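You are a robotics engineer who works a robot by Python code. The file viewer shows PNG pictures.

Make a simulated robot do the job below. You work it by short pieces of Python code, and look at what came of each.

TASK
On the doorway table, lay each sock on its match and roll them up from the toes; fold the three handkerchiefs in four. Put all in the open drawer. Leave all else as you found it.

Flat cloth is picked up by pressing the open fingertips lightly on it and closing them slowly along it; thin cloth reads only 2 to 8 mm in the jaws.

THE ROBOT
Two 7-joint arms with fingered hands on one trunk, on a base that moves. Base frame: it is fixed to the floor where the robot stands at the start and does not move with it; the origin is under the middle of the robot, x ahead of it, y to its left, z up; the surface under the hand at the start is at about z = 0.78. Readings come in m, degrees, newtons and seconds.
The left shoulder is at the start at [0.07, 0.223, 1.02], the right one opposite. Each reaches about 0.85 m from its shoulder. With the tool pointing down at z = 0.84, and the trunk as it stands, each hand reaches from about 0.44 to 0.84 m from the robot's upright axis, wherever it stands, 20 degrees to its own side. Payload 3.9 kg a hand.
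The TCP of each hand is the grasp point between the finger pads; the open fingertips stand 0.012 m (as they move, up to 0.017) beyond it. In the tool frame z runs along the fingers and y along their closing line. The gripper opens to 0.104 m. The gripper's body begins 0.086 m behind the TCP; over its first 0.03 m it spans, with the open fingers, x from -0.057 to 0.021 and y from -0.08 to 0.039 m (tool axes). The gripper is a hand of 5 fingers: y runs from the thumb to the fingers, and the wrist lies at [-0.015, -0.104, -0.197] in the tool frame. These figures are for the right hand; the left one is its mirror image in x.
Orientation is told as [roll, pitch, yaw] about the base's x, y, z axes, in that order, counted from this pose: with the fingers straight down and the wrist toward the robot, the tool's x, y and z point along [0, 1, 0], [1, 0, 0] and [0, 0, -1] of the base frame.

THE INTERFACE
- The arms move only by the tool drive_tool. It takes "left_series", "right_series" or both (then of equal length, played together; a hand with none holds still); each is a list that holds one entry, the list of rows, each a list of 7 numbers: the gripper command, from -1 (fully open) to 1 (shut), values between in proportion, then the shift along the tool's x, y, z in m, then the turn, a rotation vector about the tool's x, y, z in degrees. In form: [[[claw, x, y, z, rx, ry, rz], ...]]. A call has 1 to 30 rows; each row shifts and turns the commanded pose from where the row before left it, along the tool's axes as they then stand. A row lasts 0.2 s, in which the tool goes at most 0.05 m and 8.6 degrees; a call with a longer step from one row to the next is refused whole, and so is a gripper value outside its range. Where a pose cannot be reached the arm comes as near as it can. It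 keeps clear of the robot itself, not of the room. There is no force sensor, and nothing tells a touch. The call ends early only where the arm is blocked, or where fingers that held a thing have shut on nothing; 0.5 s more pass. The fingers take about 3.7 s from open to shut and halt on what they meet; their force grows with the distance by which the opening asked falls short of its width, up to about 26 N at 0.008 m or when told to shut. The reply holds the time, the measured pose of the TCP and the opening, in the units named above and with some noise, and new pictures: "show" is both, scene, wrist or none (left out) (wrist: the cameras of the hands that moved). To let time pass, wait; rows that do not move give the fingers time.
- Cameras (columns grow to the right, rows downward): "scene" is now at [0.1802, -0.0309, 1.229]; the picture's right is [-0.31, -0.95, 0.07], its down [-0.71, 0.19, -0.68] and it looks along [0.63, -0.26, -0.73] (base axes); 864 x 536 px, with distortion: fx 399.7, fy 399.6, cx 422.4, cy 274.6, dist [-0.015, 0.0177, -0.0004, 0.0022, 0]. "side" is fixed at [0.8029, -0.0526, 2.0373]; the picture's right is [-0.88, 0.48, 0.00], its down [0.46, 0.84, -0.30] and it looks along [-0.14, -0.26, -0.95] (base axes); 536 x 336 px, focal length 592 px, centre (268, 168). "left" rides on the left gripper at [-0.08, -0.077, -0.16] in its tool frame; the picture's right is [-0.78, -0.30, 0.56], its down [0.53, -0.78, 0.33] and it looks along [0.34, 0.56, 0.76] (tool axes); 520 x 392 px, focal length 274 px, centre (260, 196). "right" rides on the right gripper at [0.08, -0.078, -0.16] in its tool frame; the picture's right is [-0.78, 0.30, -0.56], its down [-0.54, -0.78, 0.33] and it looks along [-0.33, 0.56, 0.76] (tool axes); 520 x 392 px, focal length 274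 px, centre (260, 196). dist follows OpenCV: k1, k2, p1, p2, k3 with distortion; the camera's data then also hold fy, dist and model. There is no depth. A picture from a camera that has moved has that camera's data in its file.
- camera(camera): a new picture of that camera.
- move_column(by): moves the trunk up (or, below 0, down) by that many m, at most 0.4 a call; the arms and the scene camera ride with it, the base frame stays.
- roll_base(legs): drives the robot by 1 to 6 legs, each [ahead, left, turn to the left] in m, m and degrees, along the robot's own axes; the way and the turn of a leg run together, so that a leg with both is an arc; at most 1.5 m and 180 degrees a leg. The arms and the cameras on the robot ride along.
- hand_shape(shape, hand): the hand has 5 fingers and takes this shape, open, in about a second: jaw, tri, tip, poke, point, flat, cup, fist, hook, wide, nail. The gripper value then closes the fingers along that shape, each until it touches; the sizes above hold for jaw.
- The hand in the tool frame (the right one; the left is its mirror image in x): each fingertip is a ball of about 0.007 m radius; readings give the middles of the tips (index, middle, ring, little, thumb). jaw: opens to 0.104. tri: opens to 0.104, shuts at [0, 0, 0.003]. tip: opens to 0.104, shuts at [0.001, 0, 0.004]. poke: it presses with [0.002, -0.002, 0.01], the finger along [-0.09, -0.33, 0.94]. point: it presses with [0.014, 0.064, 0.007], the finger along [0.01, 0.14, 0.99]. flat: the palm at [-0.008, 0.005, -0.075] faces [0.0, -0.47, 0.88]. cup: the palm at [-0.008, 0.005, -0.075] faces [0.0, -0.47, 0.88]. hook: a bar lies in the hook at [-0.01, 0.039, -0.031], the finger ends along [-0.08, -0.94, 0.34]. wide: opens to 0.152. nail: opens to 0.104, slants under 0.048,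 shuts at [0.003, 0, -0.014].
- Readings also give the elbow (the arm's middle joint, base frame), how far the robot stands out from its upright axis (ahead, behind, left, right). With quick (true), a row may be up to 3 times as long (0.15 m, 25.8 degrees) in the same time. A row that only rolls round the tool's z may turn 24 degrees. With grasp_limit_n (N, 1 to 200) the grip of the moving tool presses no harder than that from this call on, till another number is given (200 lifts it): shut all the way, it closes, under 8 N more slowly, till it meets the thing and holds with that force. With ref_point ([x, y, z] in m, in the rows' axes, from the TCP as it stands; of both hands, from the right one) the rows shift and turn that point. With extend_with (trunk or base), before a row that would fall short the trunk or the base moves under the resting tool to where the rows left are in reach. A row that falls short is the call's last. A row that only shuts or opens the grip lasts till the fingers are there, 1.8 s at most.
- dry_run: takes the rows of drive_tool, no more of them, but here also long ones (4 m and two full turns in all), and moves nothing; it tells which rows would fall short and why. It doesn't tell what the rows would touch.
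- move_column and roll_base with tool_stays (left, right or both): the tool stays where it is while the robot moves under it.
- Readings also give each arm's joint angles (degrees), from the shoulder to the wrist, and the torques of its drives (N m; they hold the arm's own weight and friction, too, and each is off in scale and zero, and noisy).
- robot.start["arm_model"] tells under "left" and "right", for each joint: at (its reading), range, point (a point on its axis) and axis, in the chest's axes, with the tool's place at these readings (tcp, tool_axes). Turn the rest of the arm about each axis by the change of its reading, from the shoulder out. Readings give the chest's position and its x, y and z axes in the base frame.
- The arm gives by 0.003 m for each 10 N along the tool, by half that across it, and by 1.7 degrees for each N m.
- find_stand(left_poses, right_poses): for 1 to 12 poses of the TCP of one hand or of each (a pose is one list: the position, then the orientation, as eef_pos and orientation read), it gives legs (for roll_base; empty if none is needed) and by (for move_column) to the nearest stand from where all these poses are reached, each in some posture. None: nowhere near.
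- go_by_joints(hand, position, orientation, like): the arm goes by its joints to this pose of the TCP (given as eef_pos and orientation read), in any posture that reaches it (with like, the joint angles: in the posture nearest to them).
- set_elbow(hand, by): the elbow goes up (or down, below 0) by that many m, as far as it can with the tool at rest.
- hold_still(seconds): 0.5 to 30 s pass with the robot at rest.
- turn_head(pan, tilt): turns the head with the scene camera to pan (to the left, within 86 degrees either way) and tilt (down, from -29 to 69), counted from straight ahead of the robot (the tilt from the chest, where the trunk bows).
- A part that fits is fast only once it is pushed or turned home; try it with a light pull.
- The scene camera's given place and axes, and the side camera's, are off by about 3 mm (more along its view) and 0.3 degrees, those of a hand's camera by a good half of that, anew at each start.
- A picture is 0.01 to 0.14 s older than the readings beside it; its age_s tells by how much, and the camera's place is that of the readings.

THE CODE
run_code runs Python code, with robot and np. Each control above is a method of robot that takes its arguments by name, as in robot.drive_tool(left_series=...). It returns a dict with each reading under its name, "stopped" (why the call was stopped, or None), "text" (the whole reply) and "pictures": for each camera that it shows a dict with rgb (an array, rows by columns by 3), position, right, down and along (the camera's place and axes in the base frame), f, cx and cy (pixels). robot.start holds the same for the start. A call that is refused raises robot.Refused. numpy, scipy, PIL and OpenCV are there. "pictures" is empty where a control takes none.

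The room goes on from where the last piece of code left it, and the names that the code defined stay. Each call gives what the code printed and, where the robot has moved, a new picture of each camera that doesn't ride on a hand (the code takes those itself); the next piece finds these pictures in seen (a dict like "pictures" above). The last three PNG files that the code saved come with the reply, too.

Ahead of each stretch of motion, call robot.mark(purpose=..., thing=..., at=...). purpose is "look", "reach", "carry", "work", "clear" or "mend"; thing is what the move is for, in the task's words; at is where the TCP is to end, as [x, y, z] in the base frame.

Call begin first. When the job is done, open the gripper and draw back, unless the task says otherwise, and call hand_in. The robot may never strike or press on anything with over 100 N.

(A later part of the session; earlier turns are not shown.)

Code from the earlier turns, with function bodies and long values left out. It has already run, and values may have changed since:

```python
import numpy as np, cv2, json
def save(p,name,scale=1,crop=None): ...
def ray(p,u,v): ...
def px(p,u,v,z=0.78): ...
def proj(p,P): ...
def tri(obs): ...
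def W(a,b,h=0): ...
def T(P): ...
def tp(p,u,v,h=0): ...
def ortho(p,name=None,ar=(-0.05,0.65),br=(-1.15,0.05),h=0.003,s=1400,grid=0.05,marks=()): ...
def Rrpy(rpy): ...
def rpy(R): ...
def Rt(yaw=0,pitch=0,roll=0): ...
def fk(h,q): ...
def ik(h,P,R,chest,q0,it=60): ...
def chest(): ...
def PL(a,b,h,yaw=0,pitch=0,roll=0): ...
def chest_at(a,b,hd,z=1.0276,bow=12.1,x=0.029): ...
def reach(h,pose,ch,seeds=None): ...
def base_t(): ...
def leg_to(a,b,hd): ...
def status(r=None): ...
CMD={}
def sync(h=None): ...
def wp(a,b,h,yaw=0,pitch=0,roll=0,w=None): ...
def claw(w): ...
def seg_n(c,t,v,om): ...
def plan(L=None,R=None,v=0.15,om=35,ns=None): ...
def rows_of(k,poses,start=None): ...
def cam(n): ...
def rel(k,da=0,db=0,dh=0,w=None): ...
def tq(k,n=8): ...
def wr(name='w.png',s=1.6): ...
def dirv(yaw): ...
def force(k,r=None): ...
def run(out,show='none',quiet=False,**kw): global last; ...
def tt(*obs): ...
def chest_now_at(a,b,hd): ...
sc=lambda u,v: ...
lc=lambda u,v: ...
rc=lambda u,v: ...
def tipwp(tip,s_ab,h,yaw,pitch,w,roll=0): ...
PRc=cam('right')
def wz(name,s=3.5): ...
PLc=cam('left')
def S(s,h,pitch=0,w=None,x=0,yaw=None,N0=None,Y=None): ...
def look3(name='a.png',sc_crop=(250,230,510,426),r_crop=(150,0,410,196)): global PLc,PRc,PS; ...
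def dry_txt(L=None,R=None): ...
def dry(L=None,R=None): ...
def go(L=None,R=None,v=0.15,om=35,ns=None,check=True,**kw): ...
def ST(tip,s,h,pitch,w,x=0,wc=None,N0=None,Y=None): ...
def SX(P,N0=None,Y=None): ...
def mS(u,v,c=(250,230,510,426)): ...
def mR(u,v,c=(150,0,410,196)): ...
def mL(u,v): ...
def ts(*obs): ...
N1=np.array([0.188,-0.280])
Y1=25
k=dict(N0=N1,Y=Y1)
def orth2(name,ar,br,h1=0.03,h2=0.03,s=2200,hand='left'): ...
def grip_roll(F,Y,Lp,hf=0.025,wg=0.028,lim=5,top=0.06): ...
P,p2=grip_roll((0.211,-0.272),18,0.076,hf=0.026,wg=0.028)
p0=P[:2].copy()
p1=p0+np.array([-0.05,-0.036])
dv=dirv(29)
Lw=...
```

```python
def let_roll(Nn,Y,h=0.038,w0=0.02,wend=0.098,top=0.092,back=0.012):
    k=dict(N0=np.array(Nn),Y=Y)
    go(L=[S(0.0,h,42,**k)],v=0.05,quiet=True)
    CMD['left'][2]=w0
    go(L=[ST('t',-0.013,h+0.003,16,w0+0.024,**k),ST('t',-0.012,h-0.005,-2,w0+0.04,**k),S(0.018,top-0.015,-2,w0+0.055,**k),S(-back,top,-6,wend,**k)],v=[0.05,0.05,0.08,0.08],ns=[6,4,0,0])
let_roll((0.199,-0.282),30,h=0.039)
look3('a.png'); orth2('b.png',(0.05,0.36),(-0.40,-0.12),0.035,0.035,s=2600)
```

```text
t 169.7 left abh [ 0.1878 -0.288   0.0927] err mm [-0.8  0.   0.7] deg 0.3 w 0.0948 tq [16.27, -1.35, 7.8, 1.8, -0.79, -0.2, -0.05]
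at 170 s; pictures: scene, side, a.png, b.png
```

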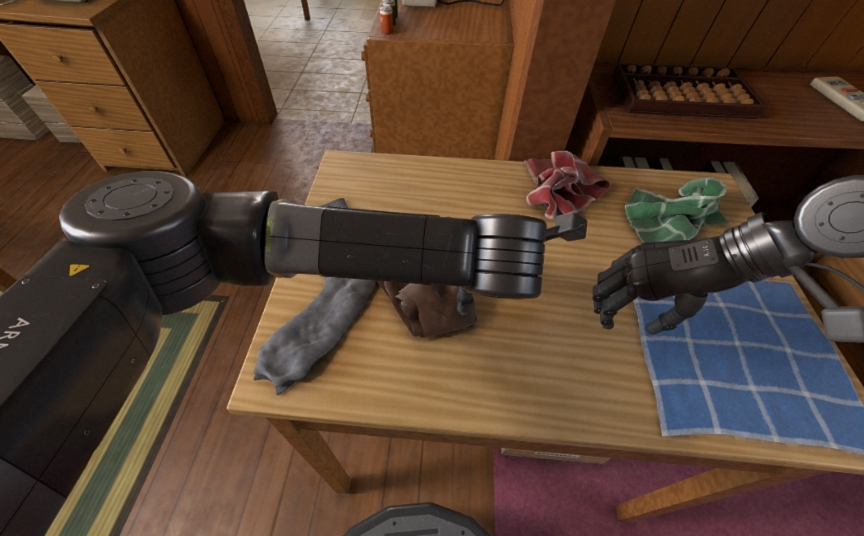

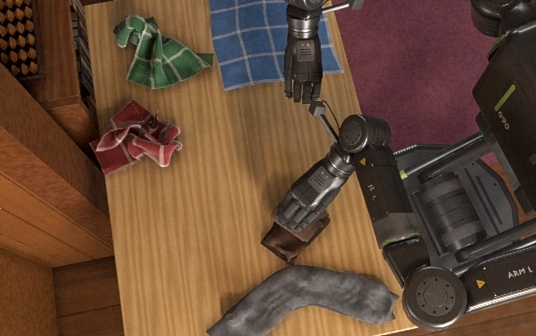

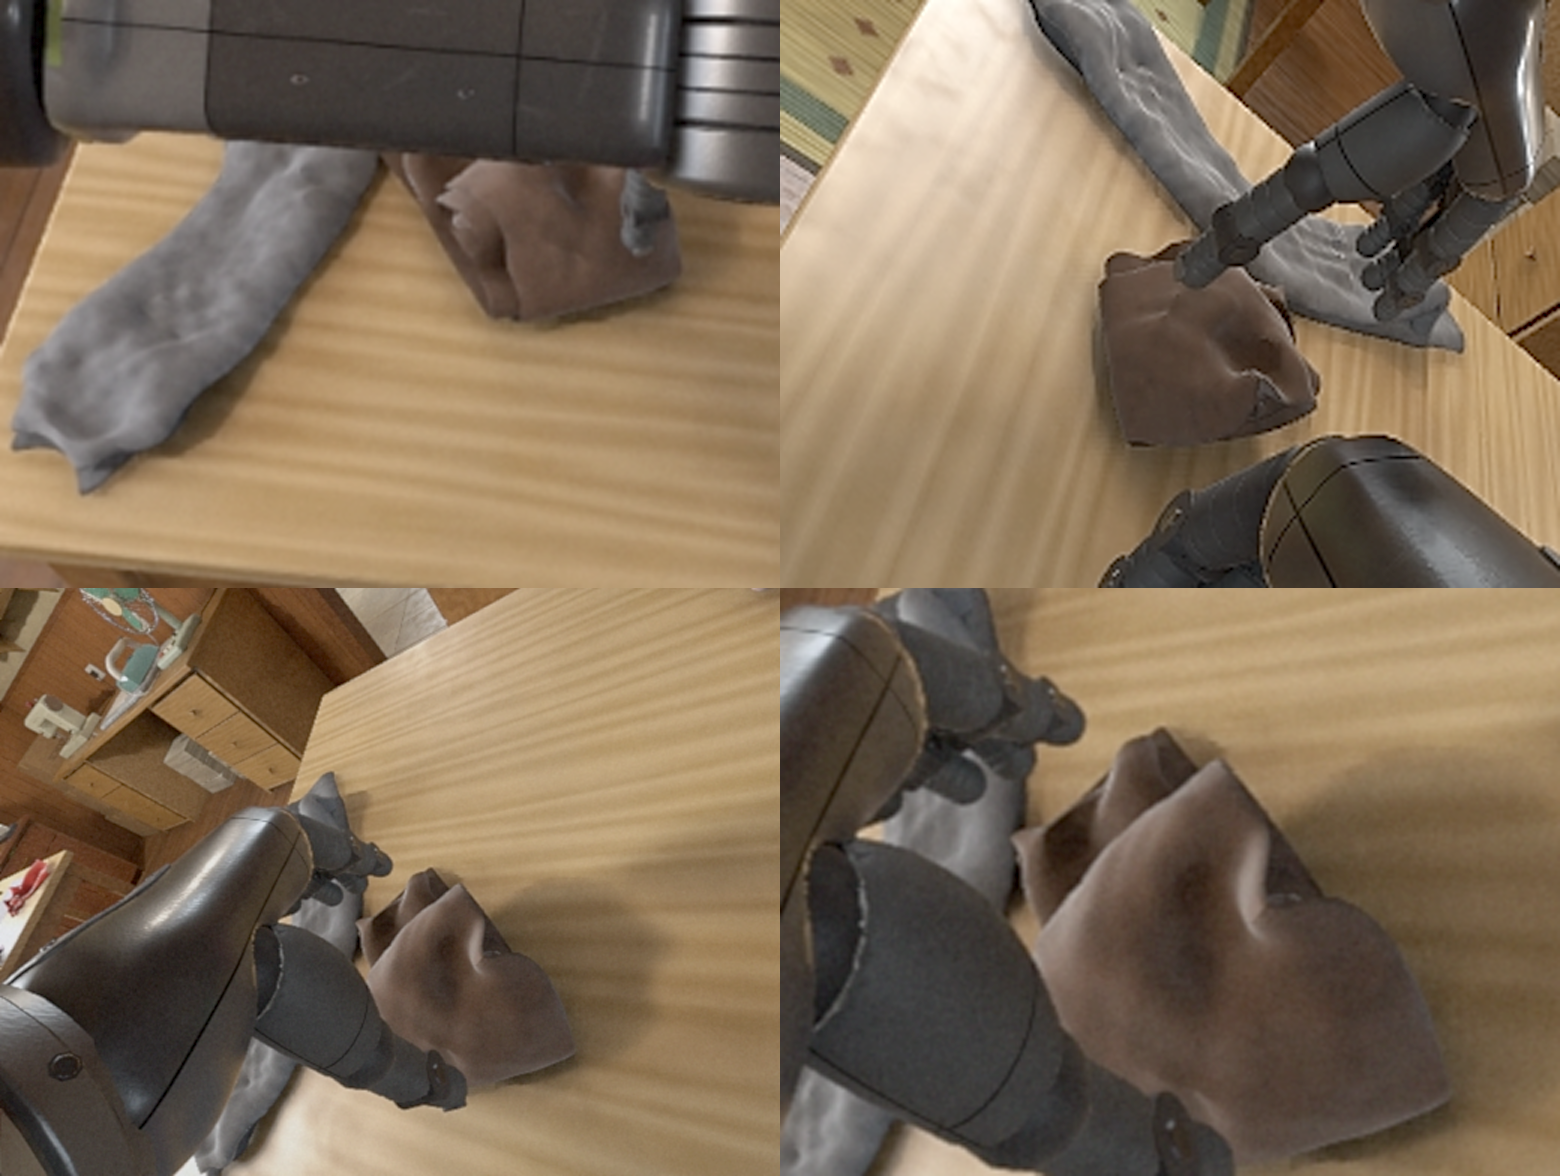

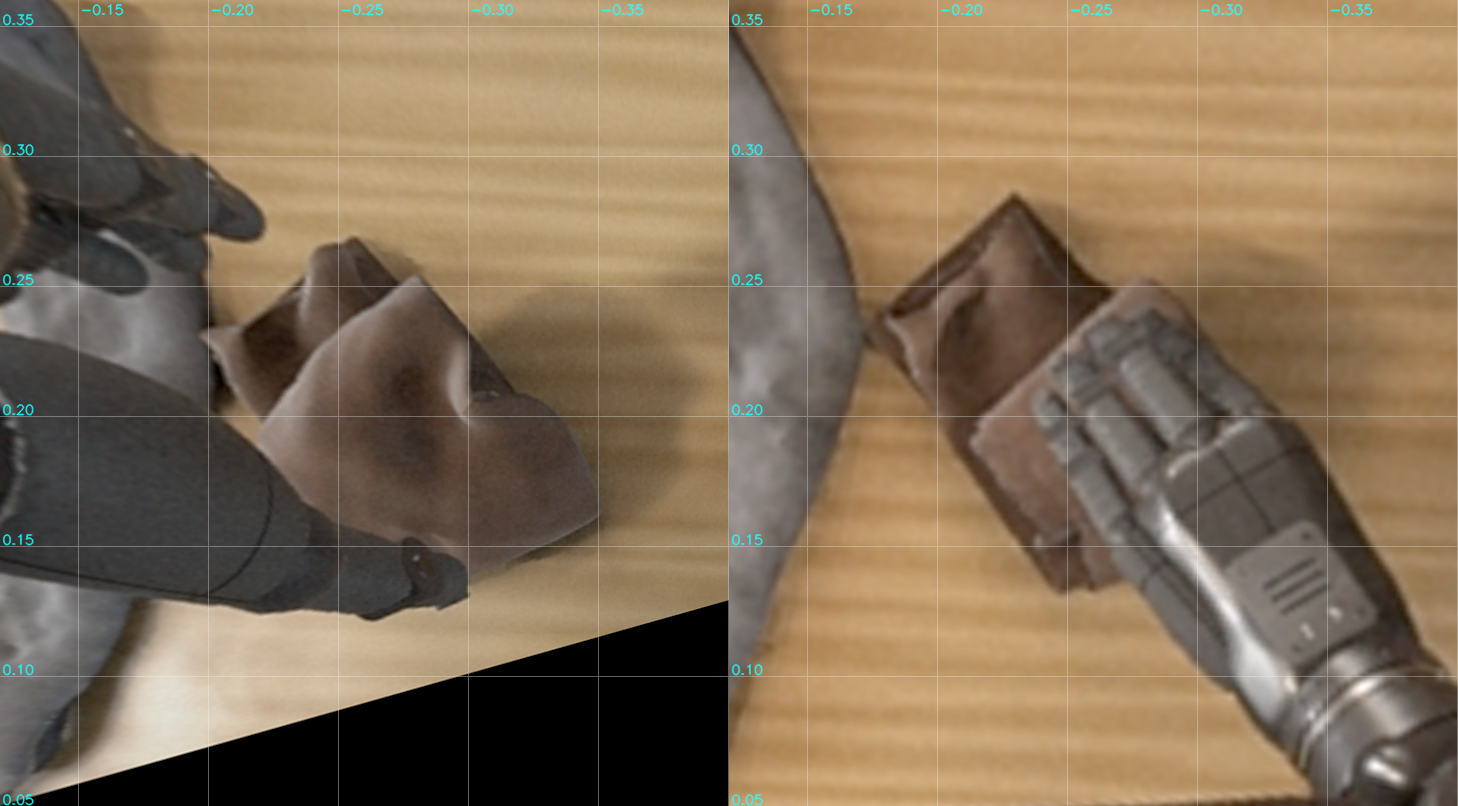

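```python
def grip_roll(F,Y,Lp,hf=0.025,wg=0.028,lim=5,top=0.06,wc=0.0):
    k=dict(N0=np.array(F),Y=Y); w0=min(0.1,Lp+0.008); dh=hf-0.0085
    p0=-np.degrees(np.arcsin(dh/(w0+0.014))); wm=(w0+wg)/2-0.005; pm=-np.degrees(np.arcsin(dh/(wm+0.014))); p2=-np.degrees(np.arcsin(min(0.55,dh/(wg+0.014))))
    Lw=[ST('f',-0.004,top,p0,w0+0.004,**k),ST('f',-0.002,hf+0.013,p0-3,w0+0.002,**k),ST('f',0.001,hf,p0,w0,**k),
        ST('f',0.001,hf,pm,wm,wc=wm+0.004,**k),ST('f',0.001,hf,p2,wg,wc=wc,**k),None]
    go(L=Lw,v=[0.08,0.06,0.04,0.05,0.05,0.05],ns=[0,0,0,int(np.ceil((w0-wm)/0.0052)),int(np.ceil((wm-wg)/0.005))+1,2],grasp_limit_n=lim)
    return T(CMD['left'][0]),p2
P,p2=grip_roll((0.228,-0.250),37,0.092,hf=0.031,wg=0.038,lim=4,top=0.078,wc=0.036)
look3('a.png'); print(P,p2)
```

```text
t 175.0 left abh [ 0.207  -0.2659  0.0265] err mm [-1.7 -1.4  3.3] deg 0.4 w 0.0572 tq [12.48, -2.49, 5.36, 2.31, -0.69, -0.14, -0.05]
[ 0.20876541 -0.2644943   0.02317586] -25.638542487044873
at 175 s; pictures: scene, side, a.png
```

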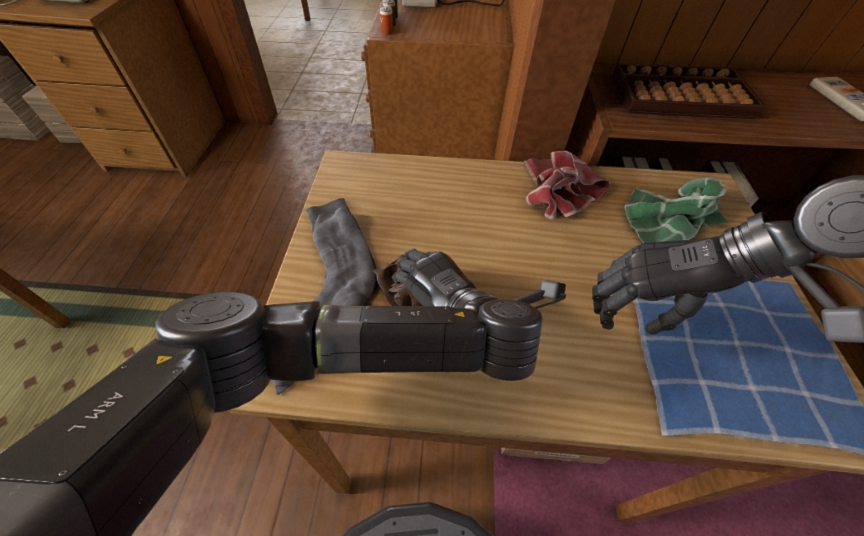

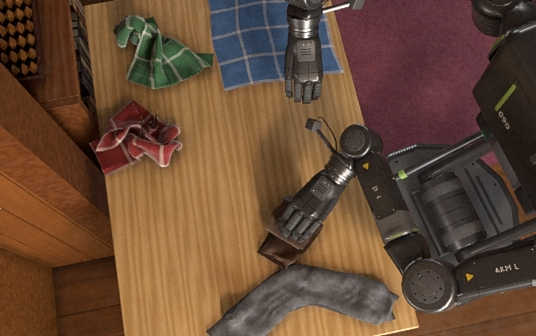

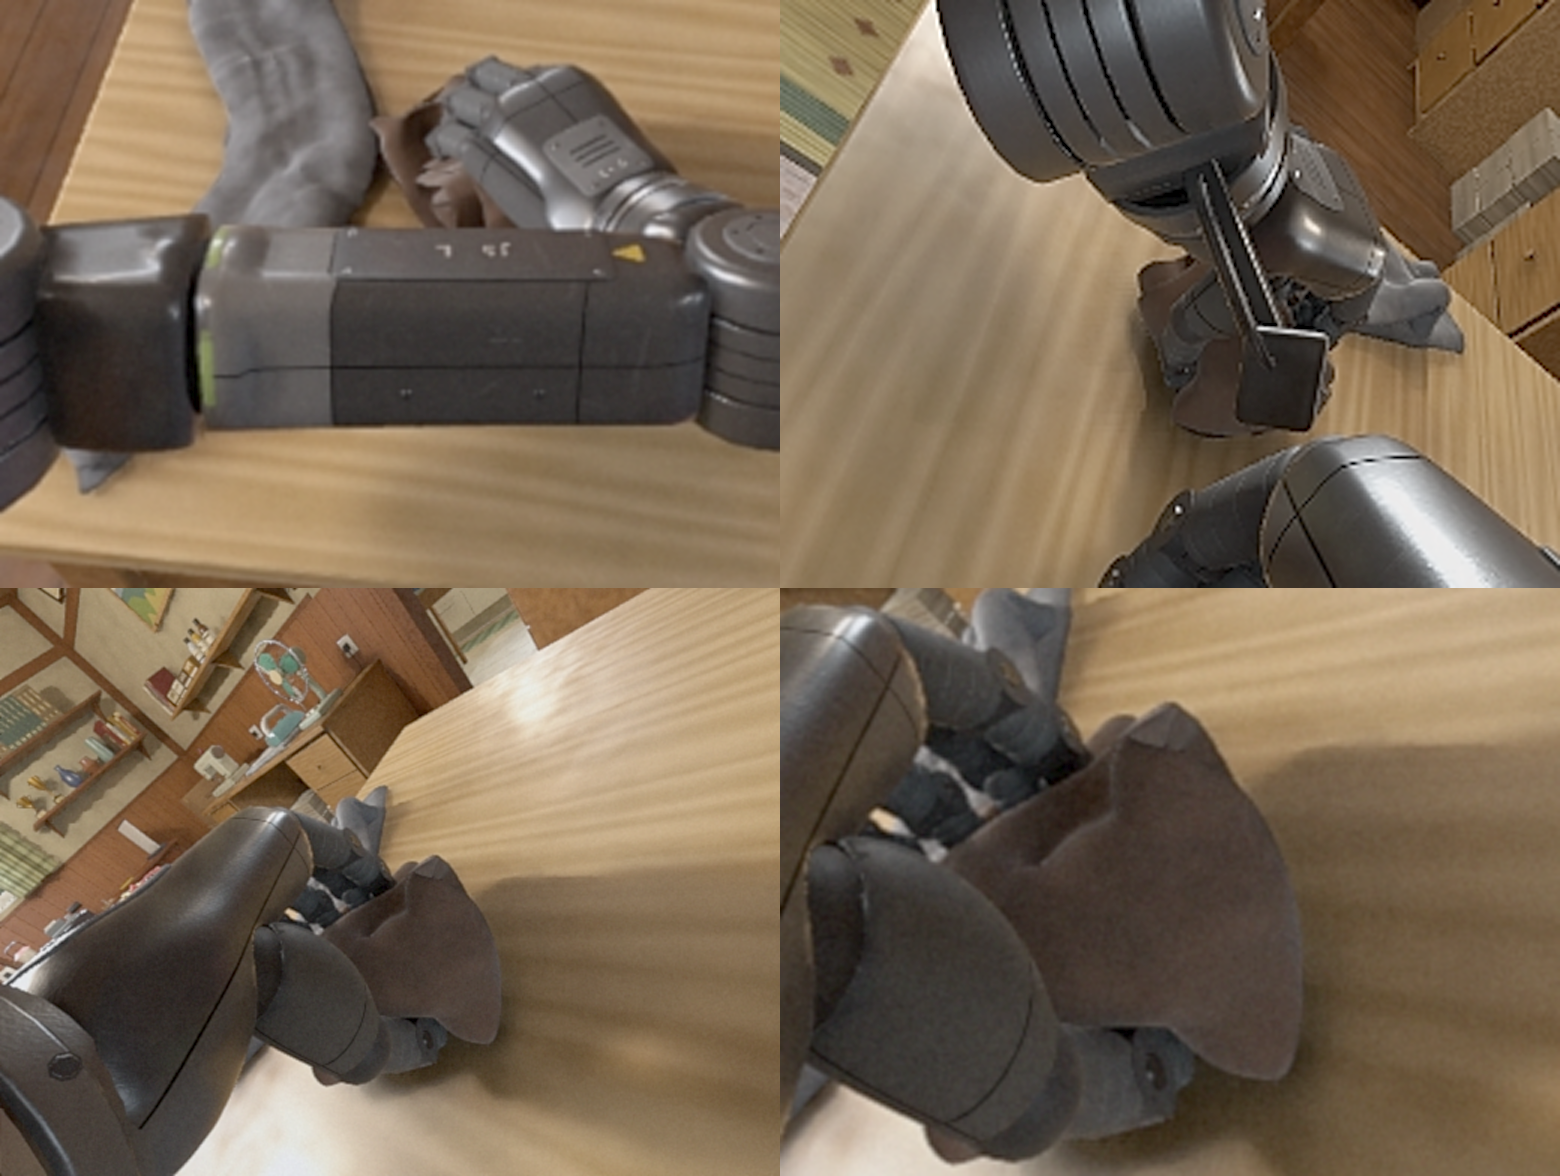

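```python
go(L=[wp(0.2075,-0.2655,0.029,37,-24),None],ns=[2,3],grasp_limit_n=5)
p1=np.array([0.168,-0.30]); dv=dirv(31)
Lw=[wp(0.195,-0.276,0.036,36,-16),wp(*p1,0.044,33,-2),
    wp(*(p1+0.006*dv),0.057,32,20),wp(*(p1+0.018*dv),0.06,31,42),
    wp(*(p1+0.036*dv),0.052,30,53),wp(*(p1+0.05*dv),0.044,30,52)]
go(L=Lw,v=0.08)
look3('a.png')
```

```text
t 177.3 left abh [ 0.2065 -0.2655  0.0292] err mm [-1.   0.   0.2] deg 0.1 w 0.0308 tq [14.39, -3.79, 6.63, 3.87, -1.01, -0.21, 0.0]
t 181.2 left abh [ 0.2101 -0.274   0.0441] err mm [-0.7  0.3  0.1] deg 0.2 w 0.0304 tq [18.85, -1.54, 6.0, 3.99, 0.09, 0.11, 0.02]
at 181 s; pictures: scene, side, a.png
```

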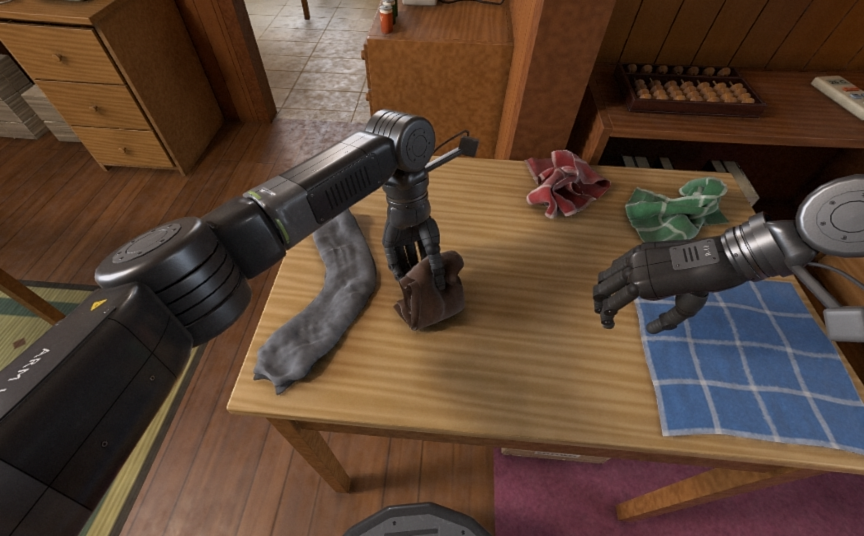

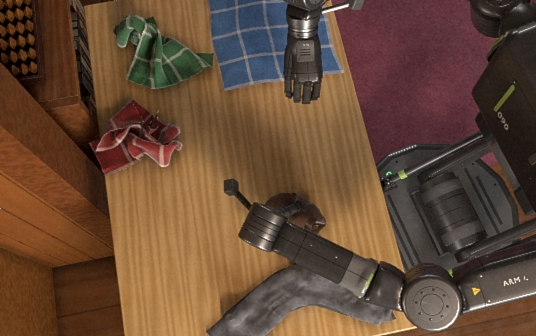

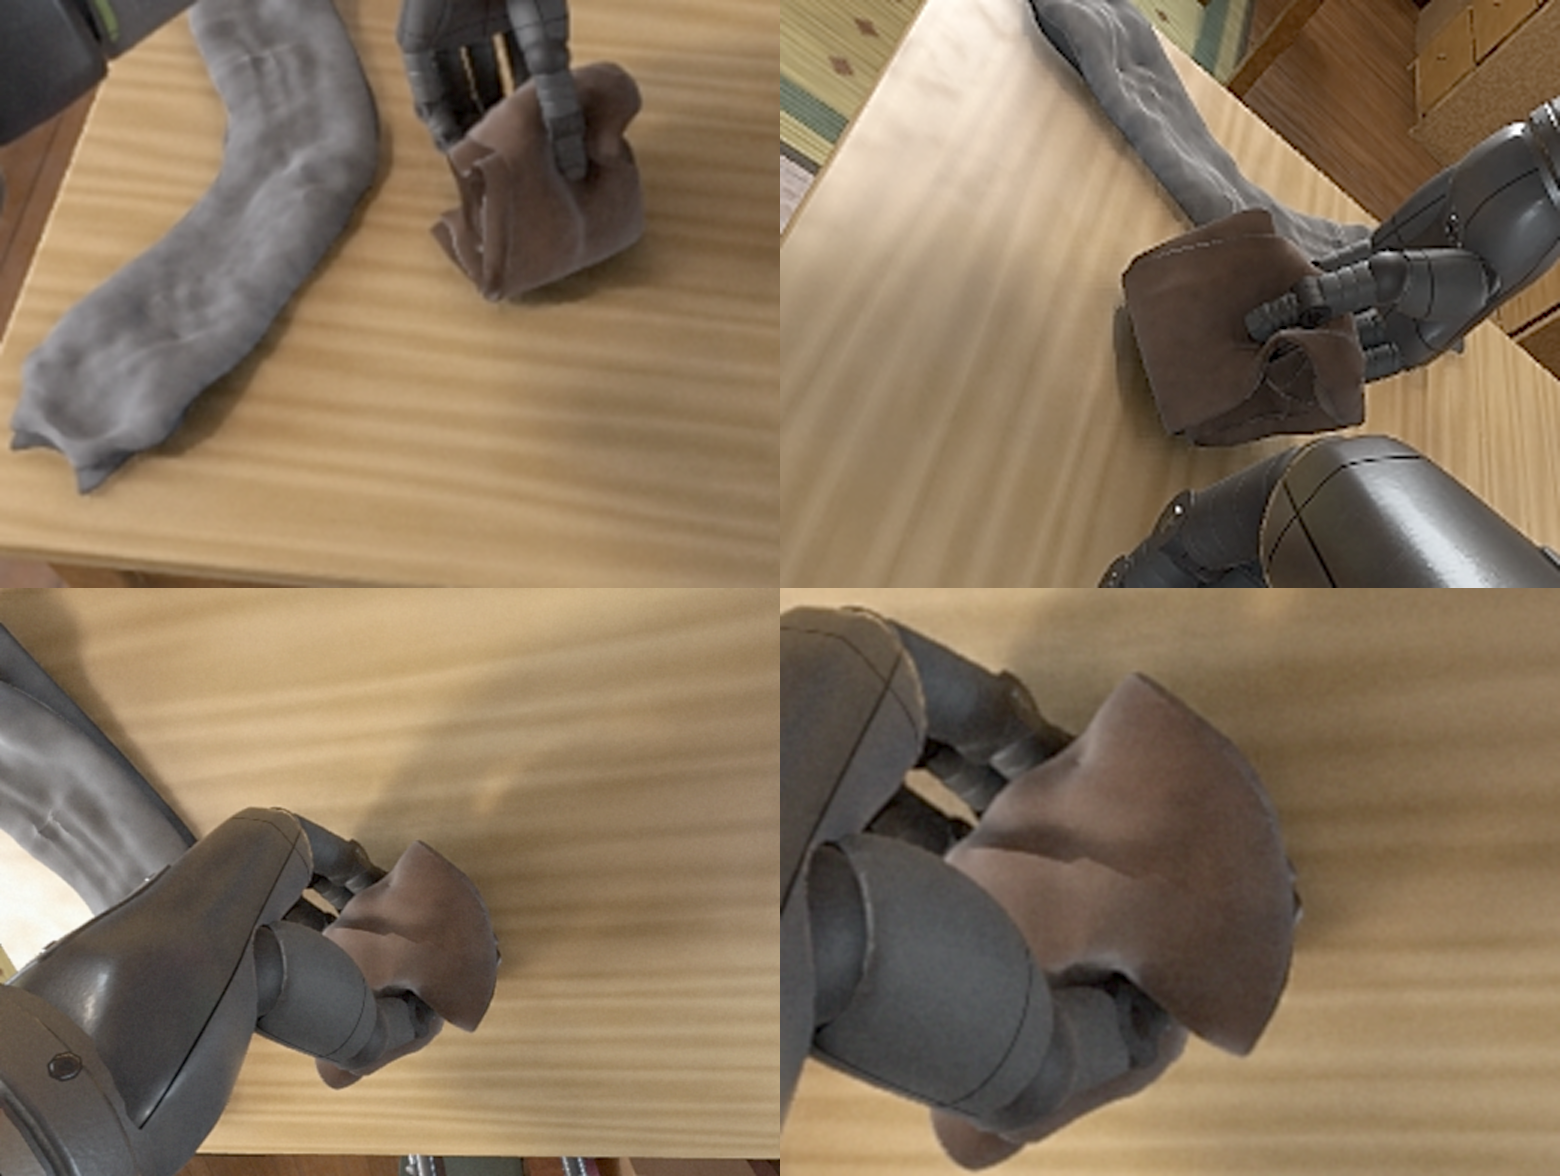

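```python
robot.mark(purpose='clear',thing='brown sock roll',at=list(W(0.2,-0.27,0.11)))
k=dict(N0=np.array([0.212,-0.274]),Y=30)
go(L=[S(0.0,0.04,42,**k),ST('t',-0.016,0.047,18,0.054,**k),ST('t',-0.016,0.044,-2,0.07,**k),S(0.024,0.095,-2,0.08,**k),wp(0.15,-0.17,0.125,-5,0,w=0.06),wp(0.07,-0.07,0.09,-26,0,w=0.048)],v=[0.05,0.05,0.05,0.1,0.18,0.18],ns=[0,6,4,0,0,0])
look3('a.png'); 
PD=cam('side')
save((255*(np.hstack([ortho(PLc,None,ar=(-0.02,0.32),br=(-0.36,0.02),s=2200,h=0.012),ortho(PD,None,ar=(-0.02,0.32),br=(-0.36,0.02),s=2200,h=0.03)])/255.)**0.7).astype(np.uint8),'b.png')
```

```text
t 186.9 left abh [ 0.0684 -0.07    0.0904] err mm [-1.6  0.   0.4] deg 0.2 w 0.0472 tq [11.08, 0.69, 7.3, 2.16, -0.43, 0.54, 0.02]
at 187 s; pictures: scene, side, a.png, b.png
```

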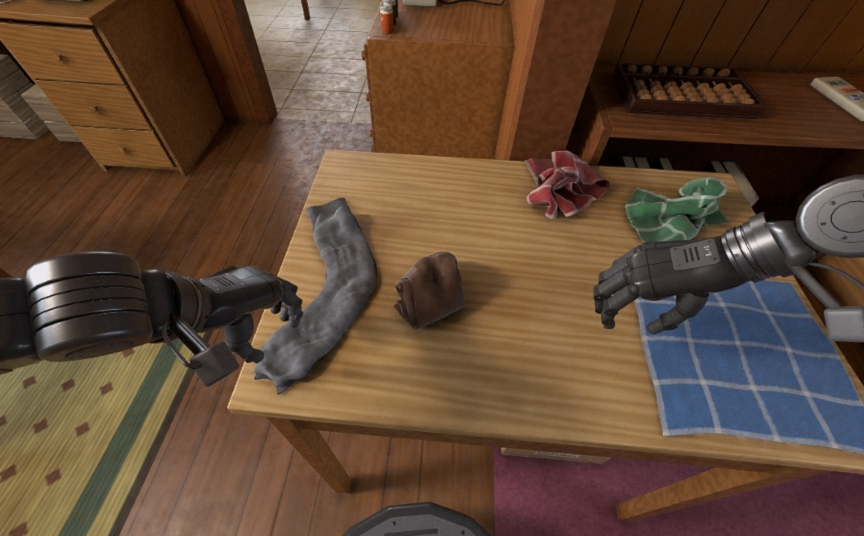

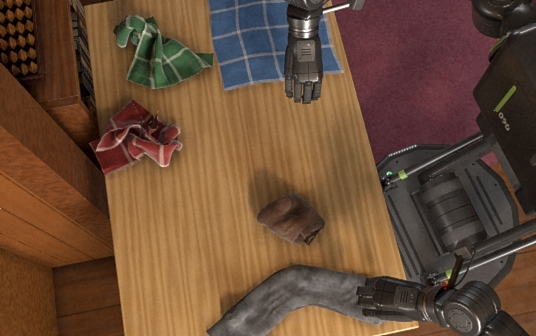

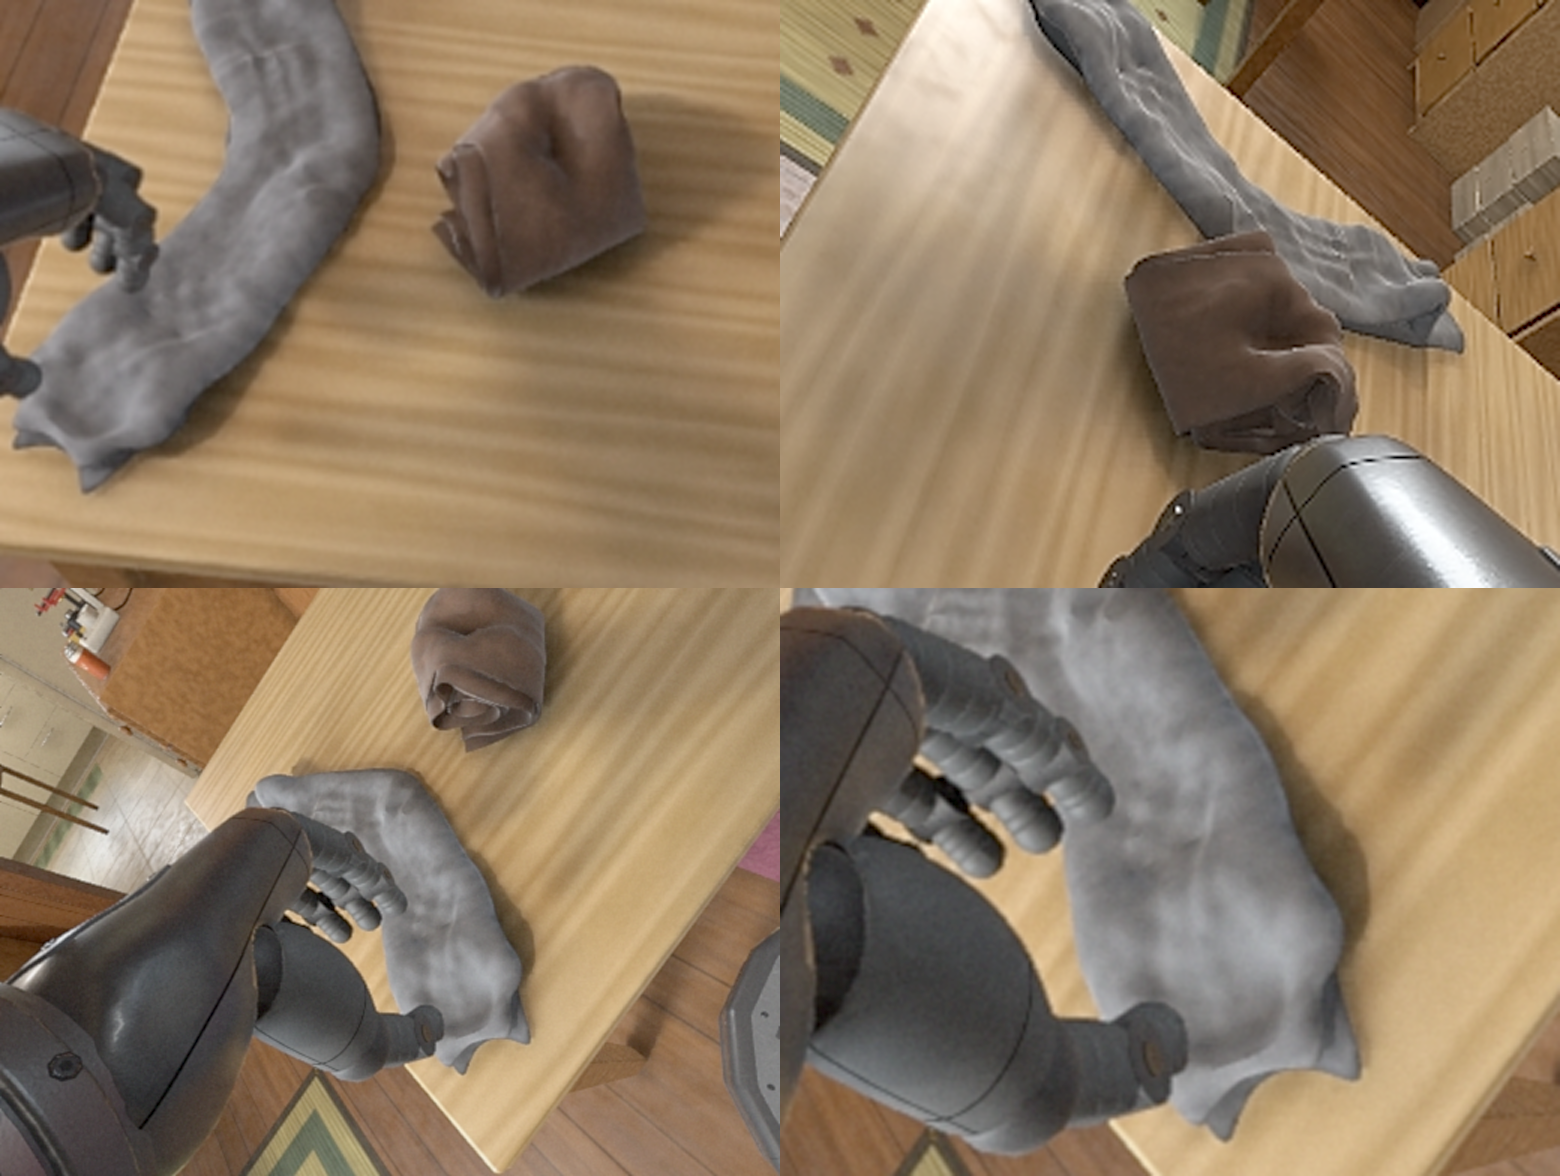

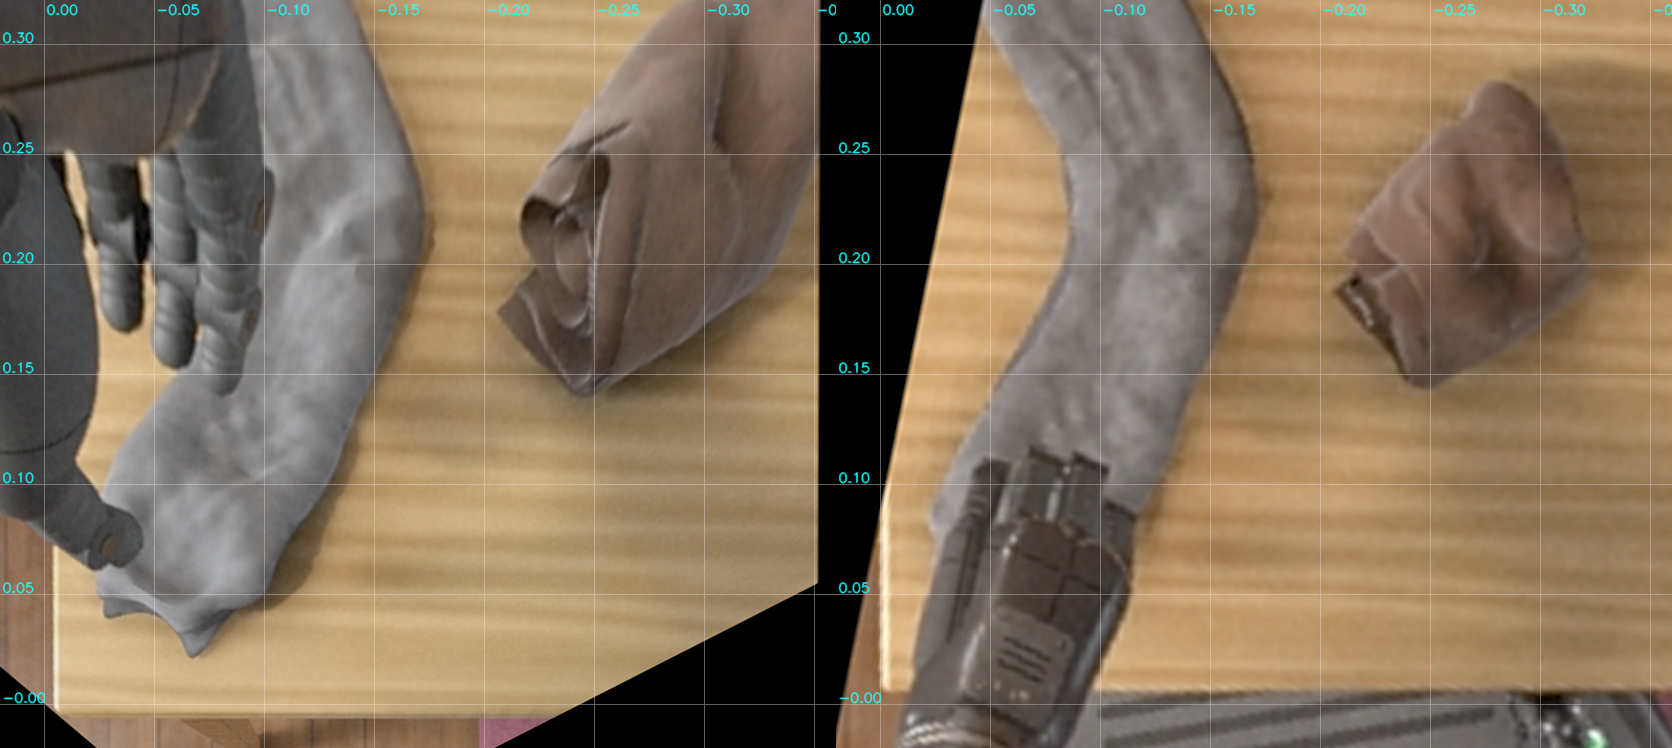

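```python
NB=np.array([0.040,-0.051]); YB=-26; X=-0.003
robot.mark(purpose='reach',thing='grey socks, toes',at=list(S(0.018,0.012)[0]))
go(L=[S(0.018,0.045,0,0.047,x=X),S(0.018,0.022,x=X),S(0.018,0.0105,-2,x=X),S(0.032,0.0105,-2,0.026,x=X),S(0.038,0.0112,-2,0.0,x=X),None],v=[0.12,0.08,0.04,0.05,0.05,0.05],ns=[0,0,0,6,5,2],grasp_limit_n=10)
look3('a.png',sc_crop=(200,230,460,426))
```

```text
t 191.4 left abh [ 0.0712 -0.0701  0.0135] err mm [-1.7  0.2  2.3] deg 0.5 w 0.0112 tq [8.8, 3.12, 5.08, 2.79, -0.15, 0.06, -0.1]
at 191 s; pictures: scene, side, a.png
```

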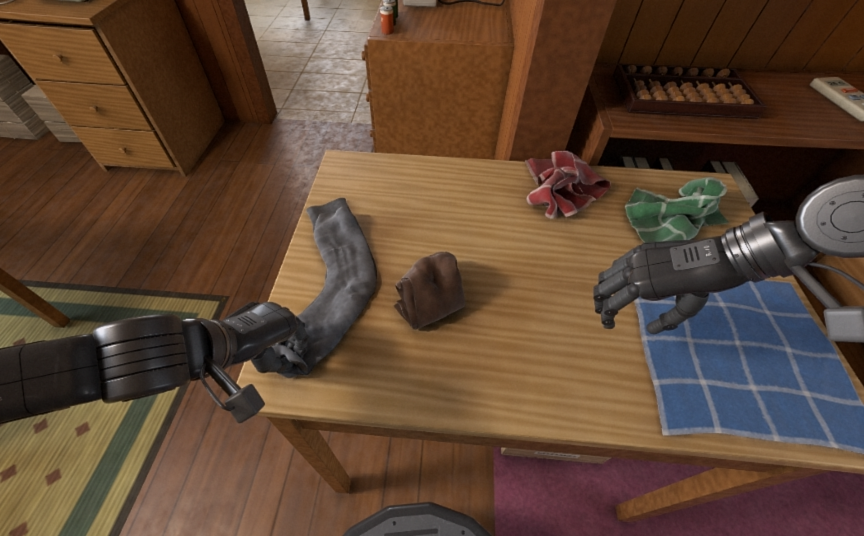

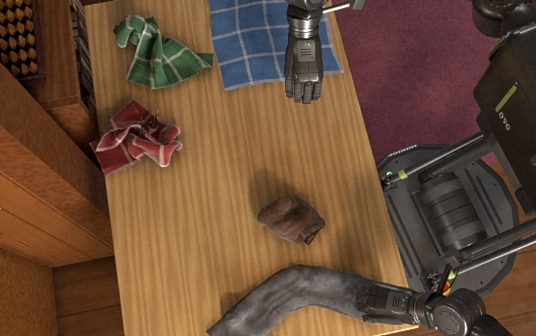

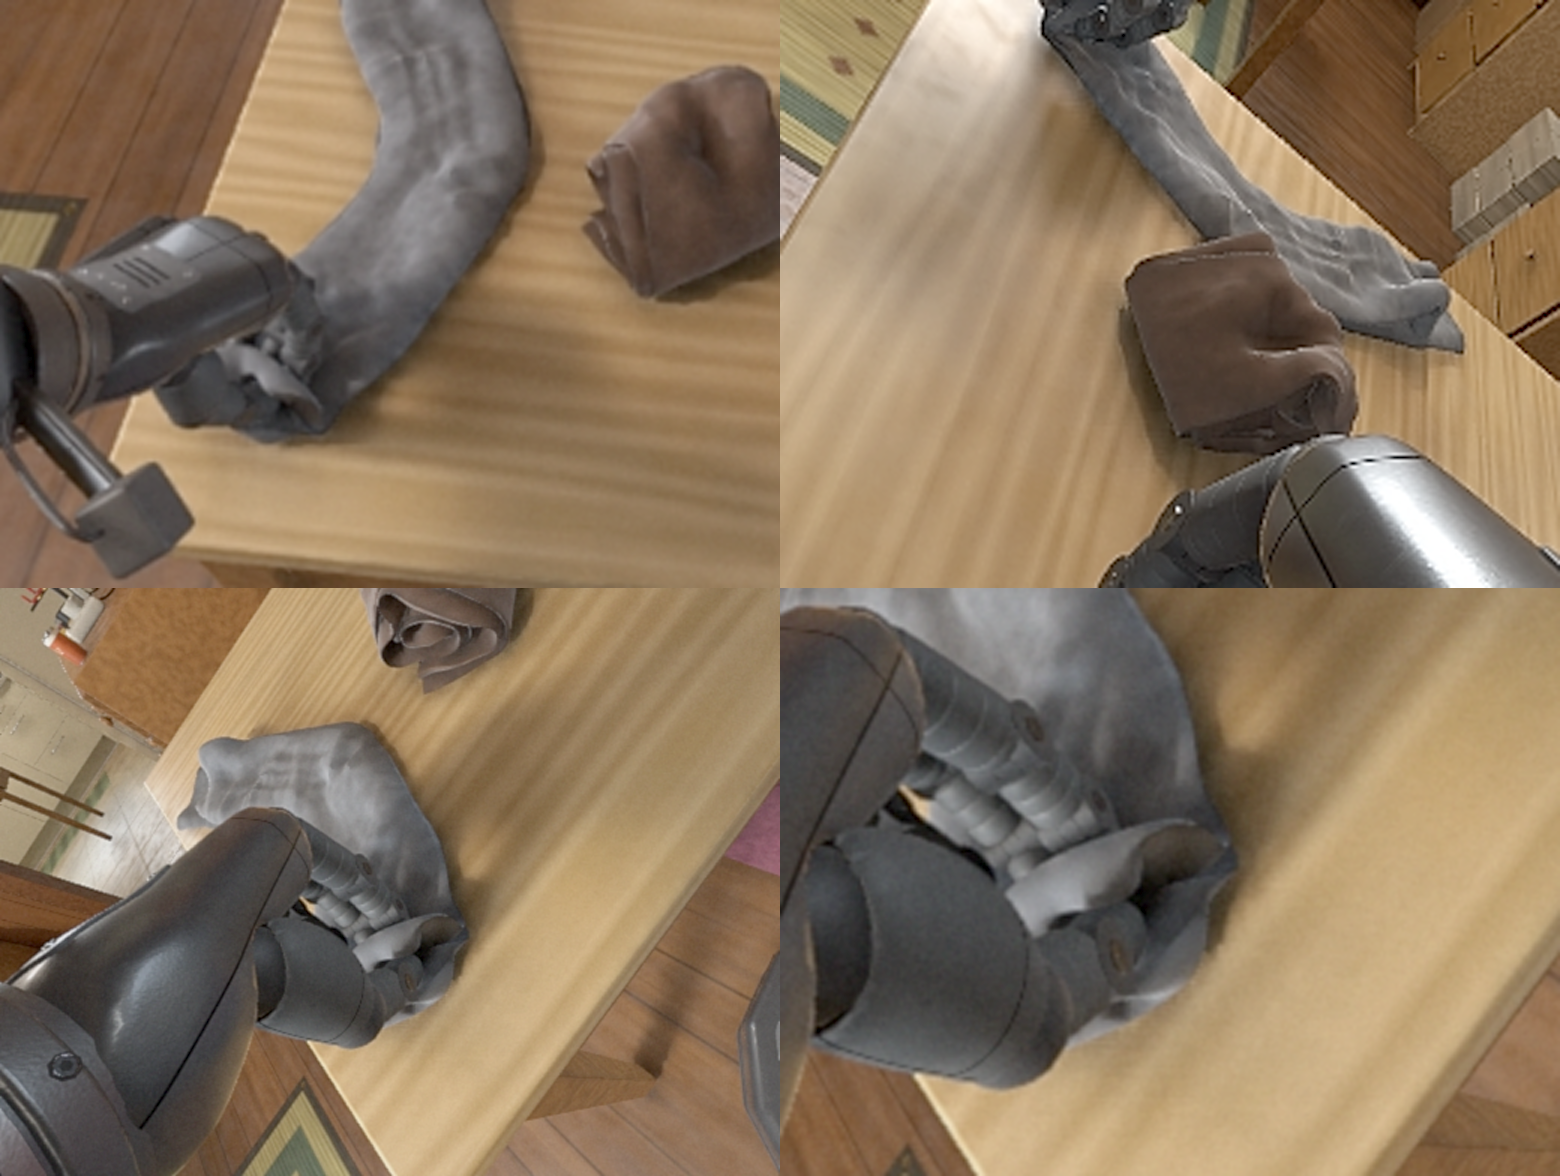

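```python
robot.mark(purpose='work',thing='grey socks, roll up',at=list(S(0.117,0.04)[0]))
go(L=[S(0.04,0.03,10,x=X),S(0.047,0.042,24,x=X)],v=0.05)
look3('a.png',sc_crop=(200,230,460,426))
```

```text
t 192.8 left abh [ 0.0796 -0.0744  0.0422] err mm [-1.4 -0.1  0.2] deg 0.1 w 0.008 tq [14.37, 0.09, 7.89, 2.04, -0.18, 0.23, -0.07]
at 193 s; pictures: scene, side, a.png
```

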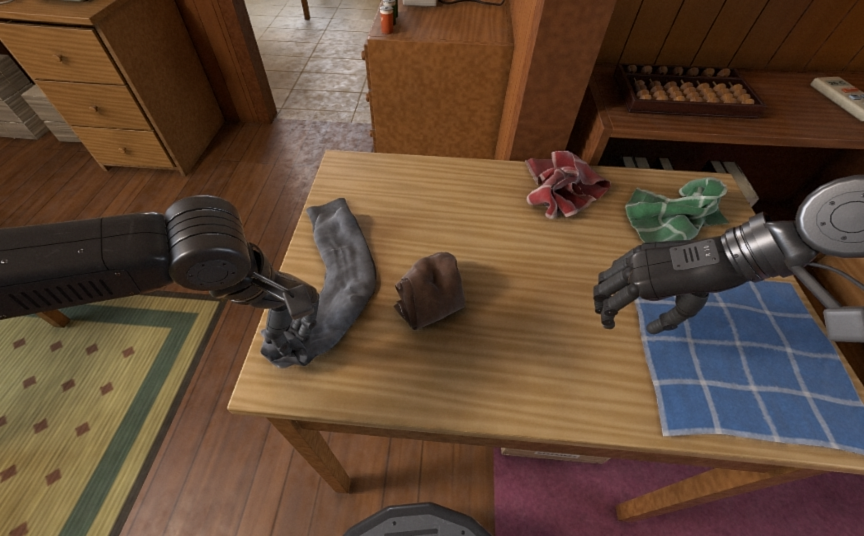

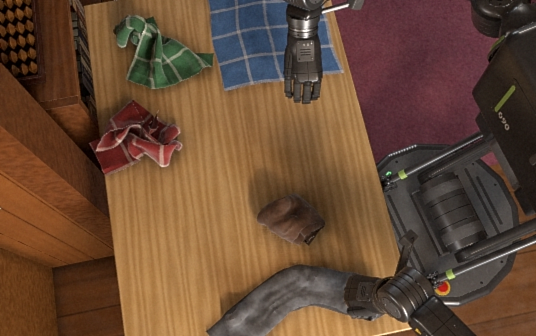

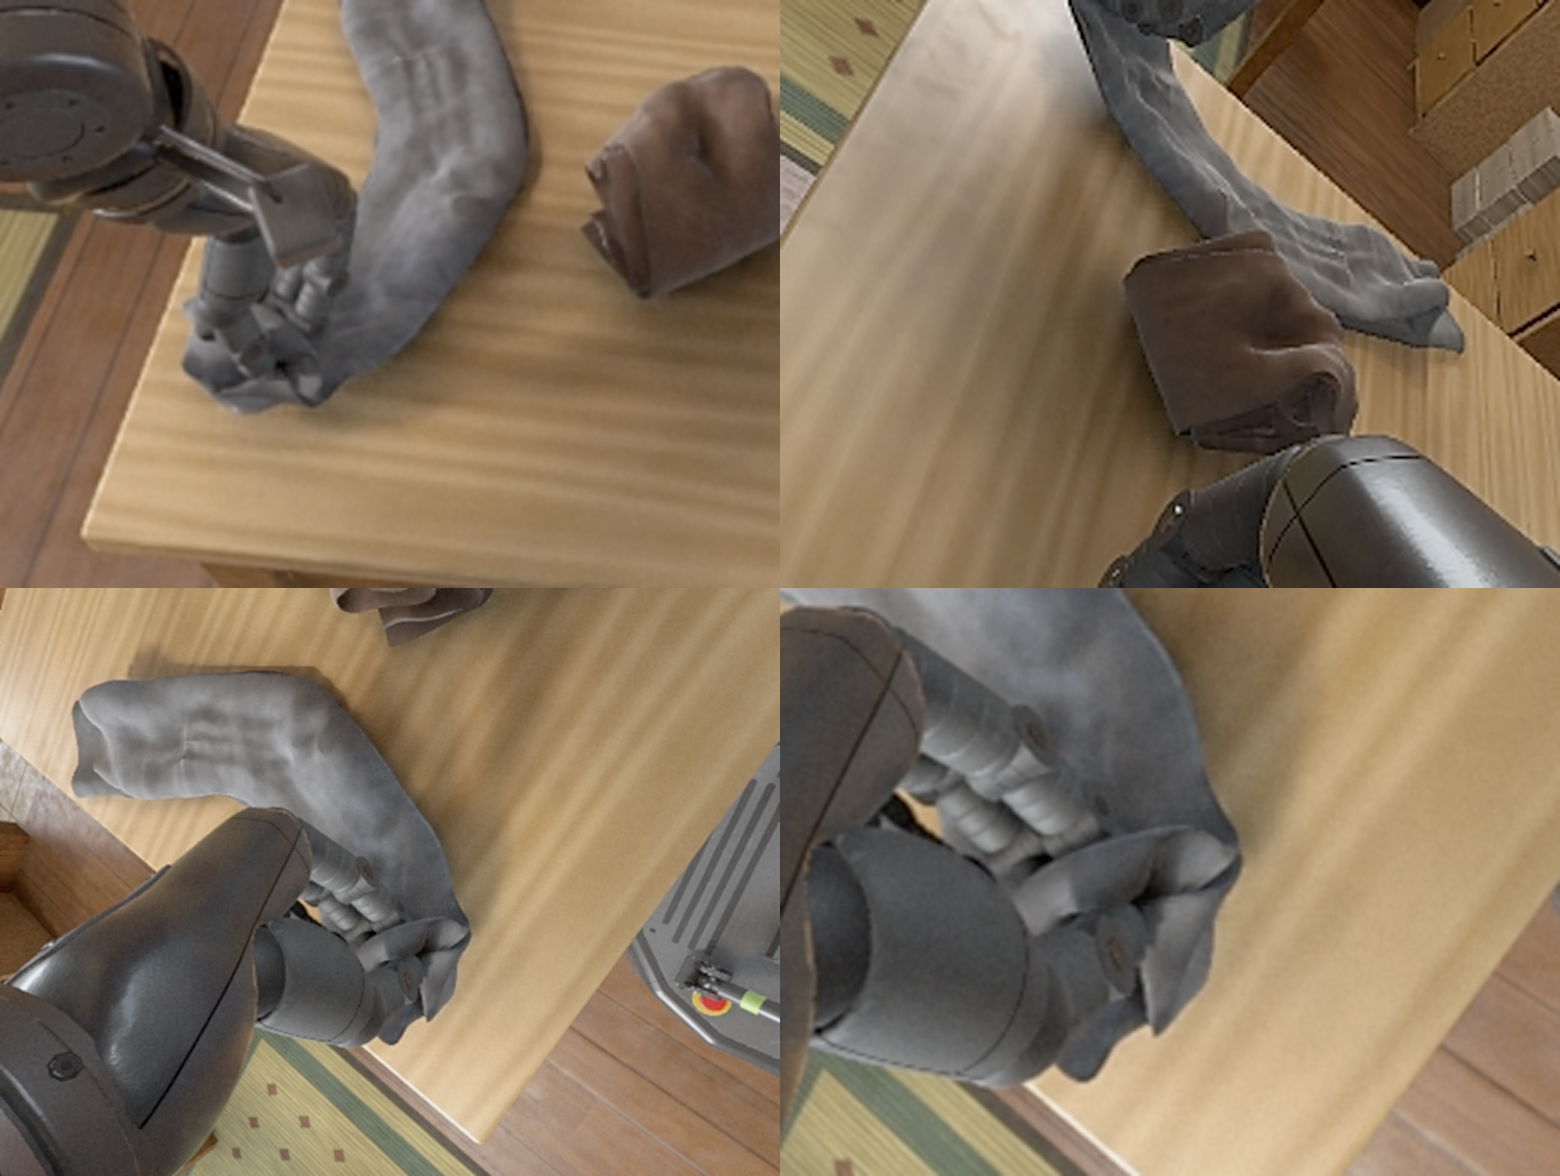

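```python
go(L=[S(0.066,0.054,46,x=X),S(0.095,0.052,62,x=X),S(0.117,0.04,62,x=X),S(0.121,0.03,45,x=X)],v=0.07)
look3('a.png',sc_crop=(200,230,460,426))
```

```text
t 195.6 left abh [ 0.1466 -0.1067  0.0297] err mm [-0.9  0.1 -0.3] deg 0.2 w 0.0072 tq [18.67, -0.8, 7.57, 1.71, -0.1, 0.01, 0.02]
at 196 s; pictures: scene, side, a.png
```

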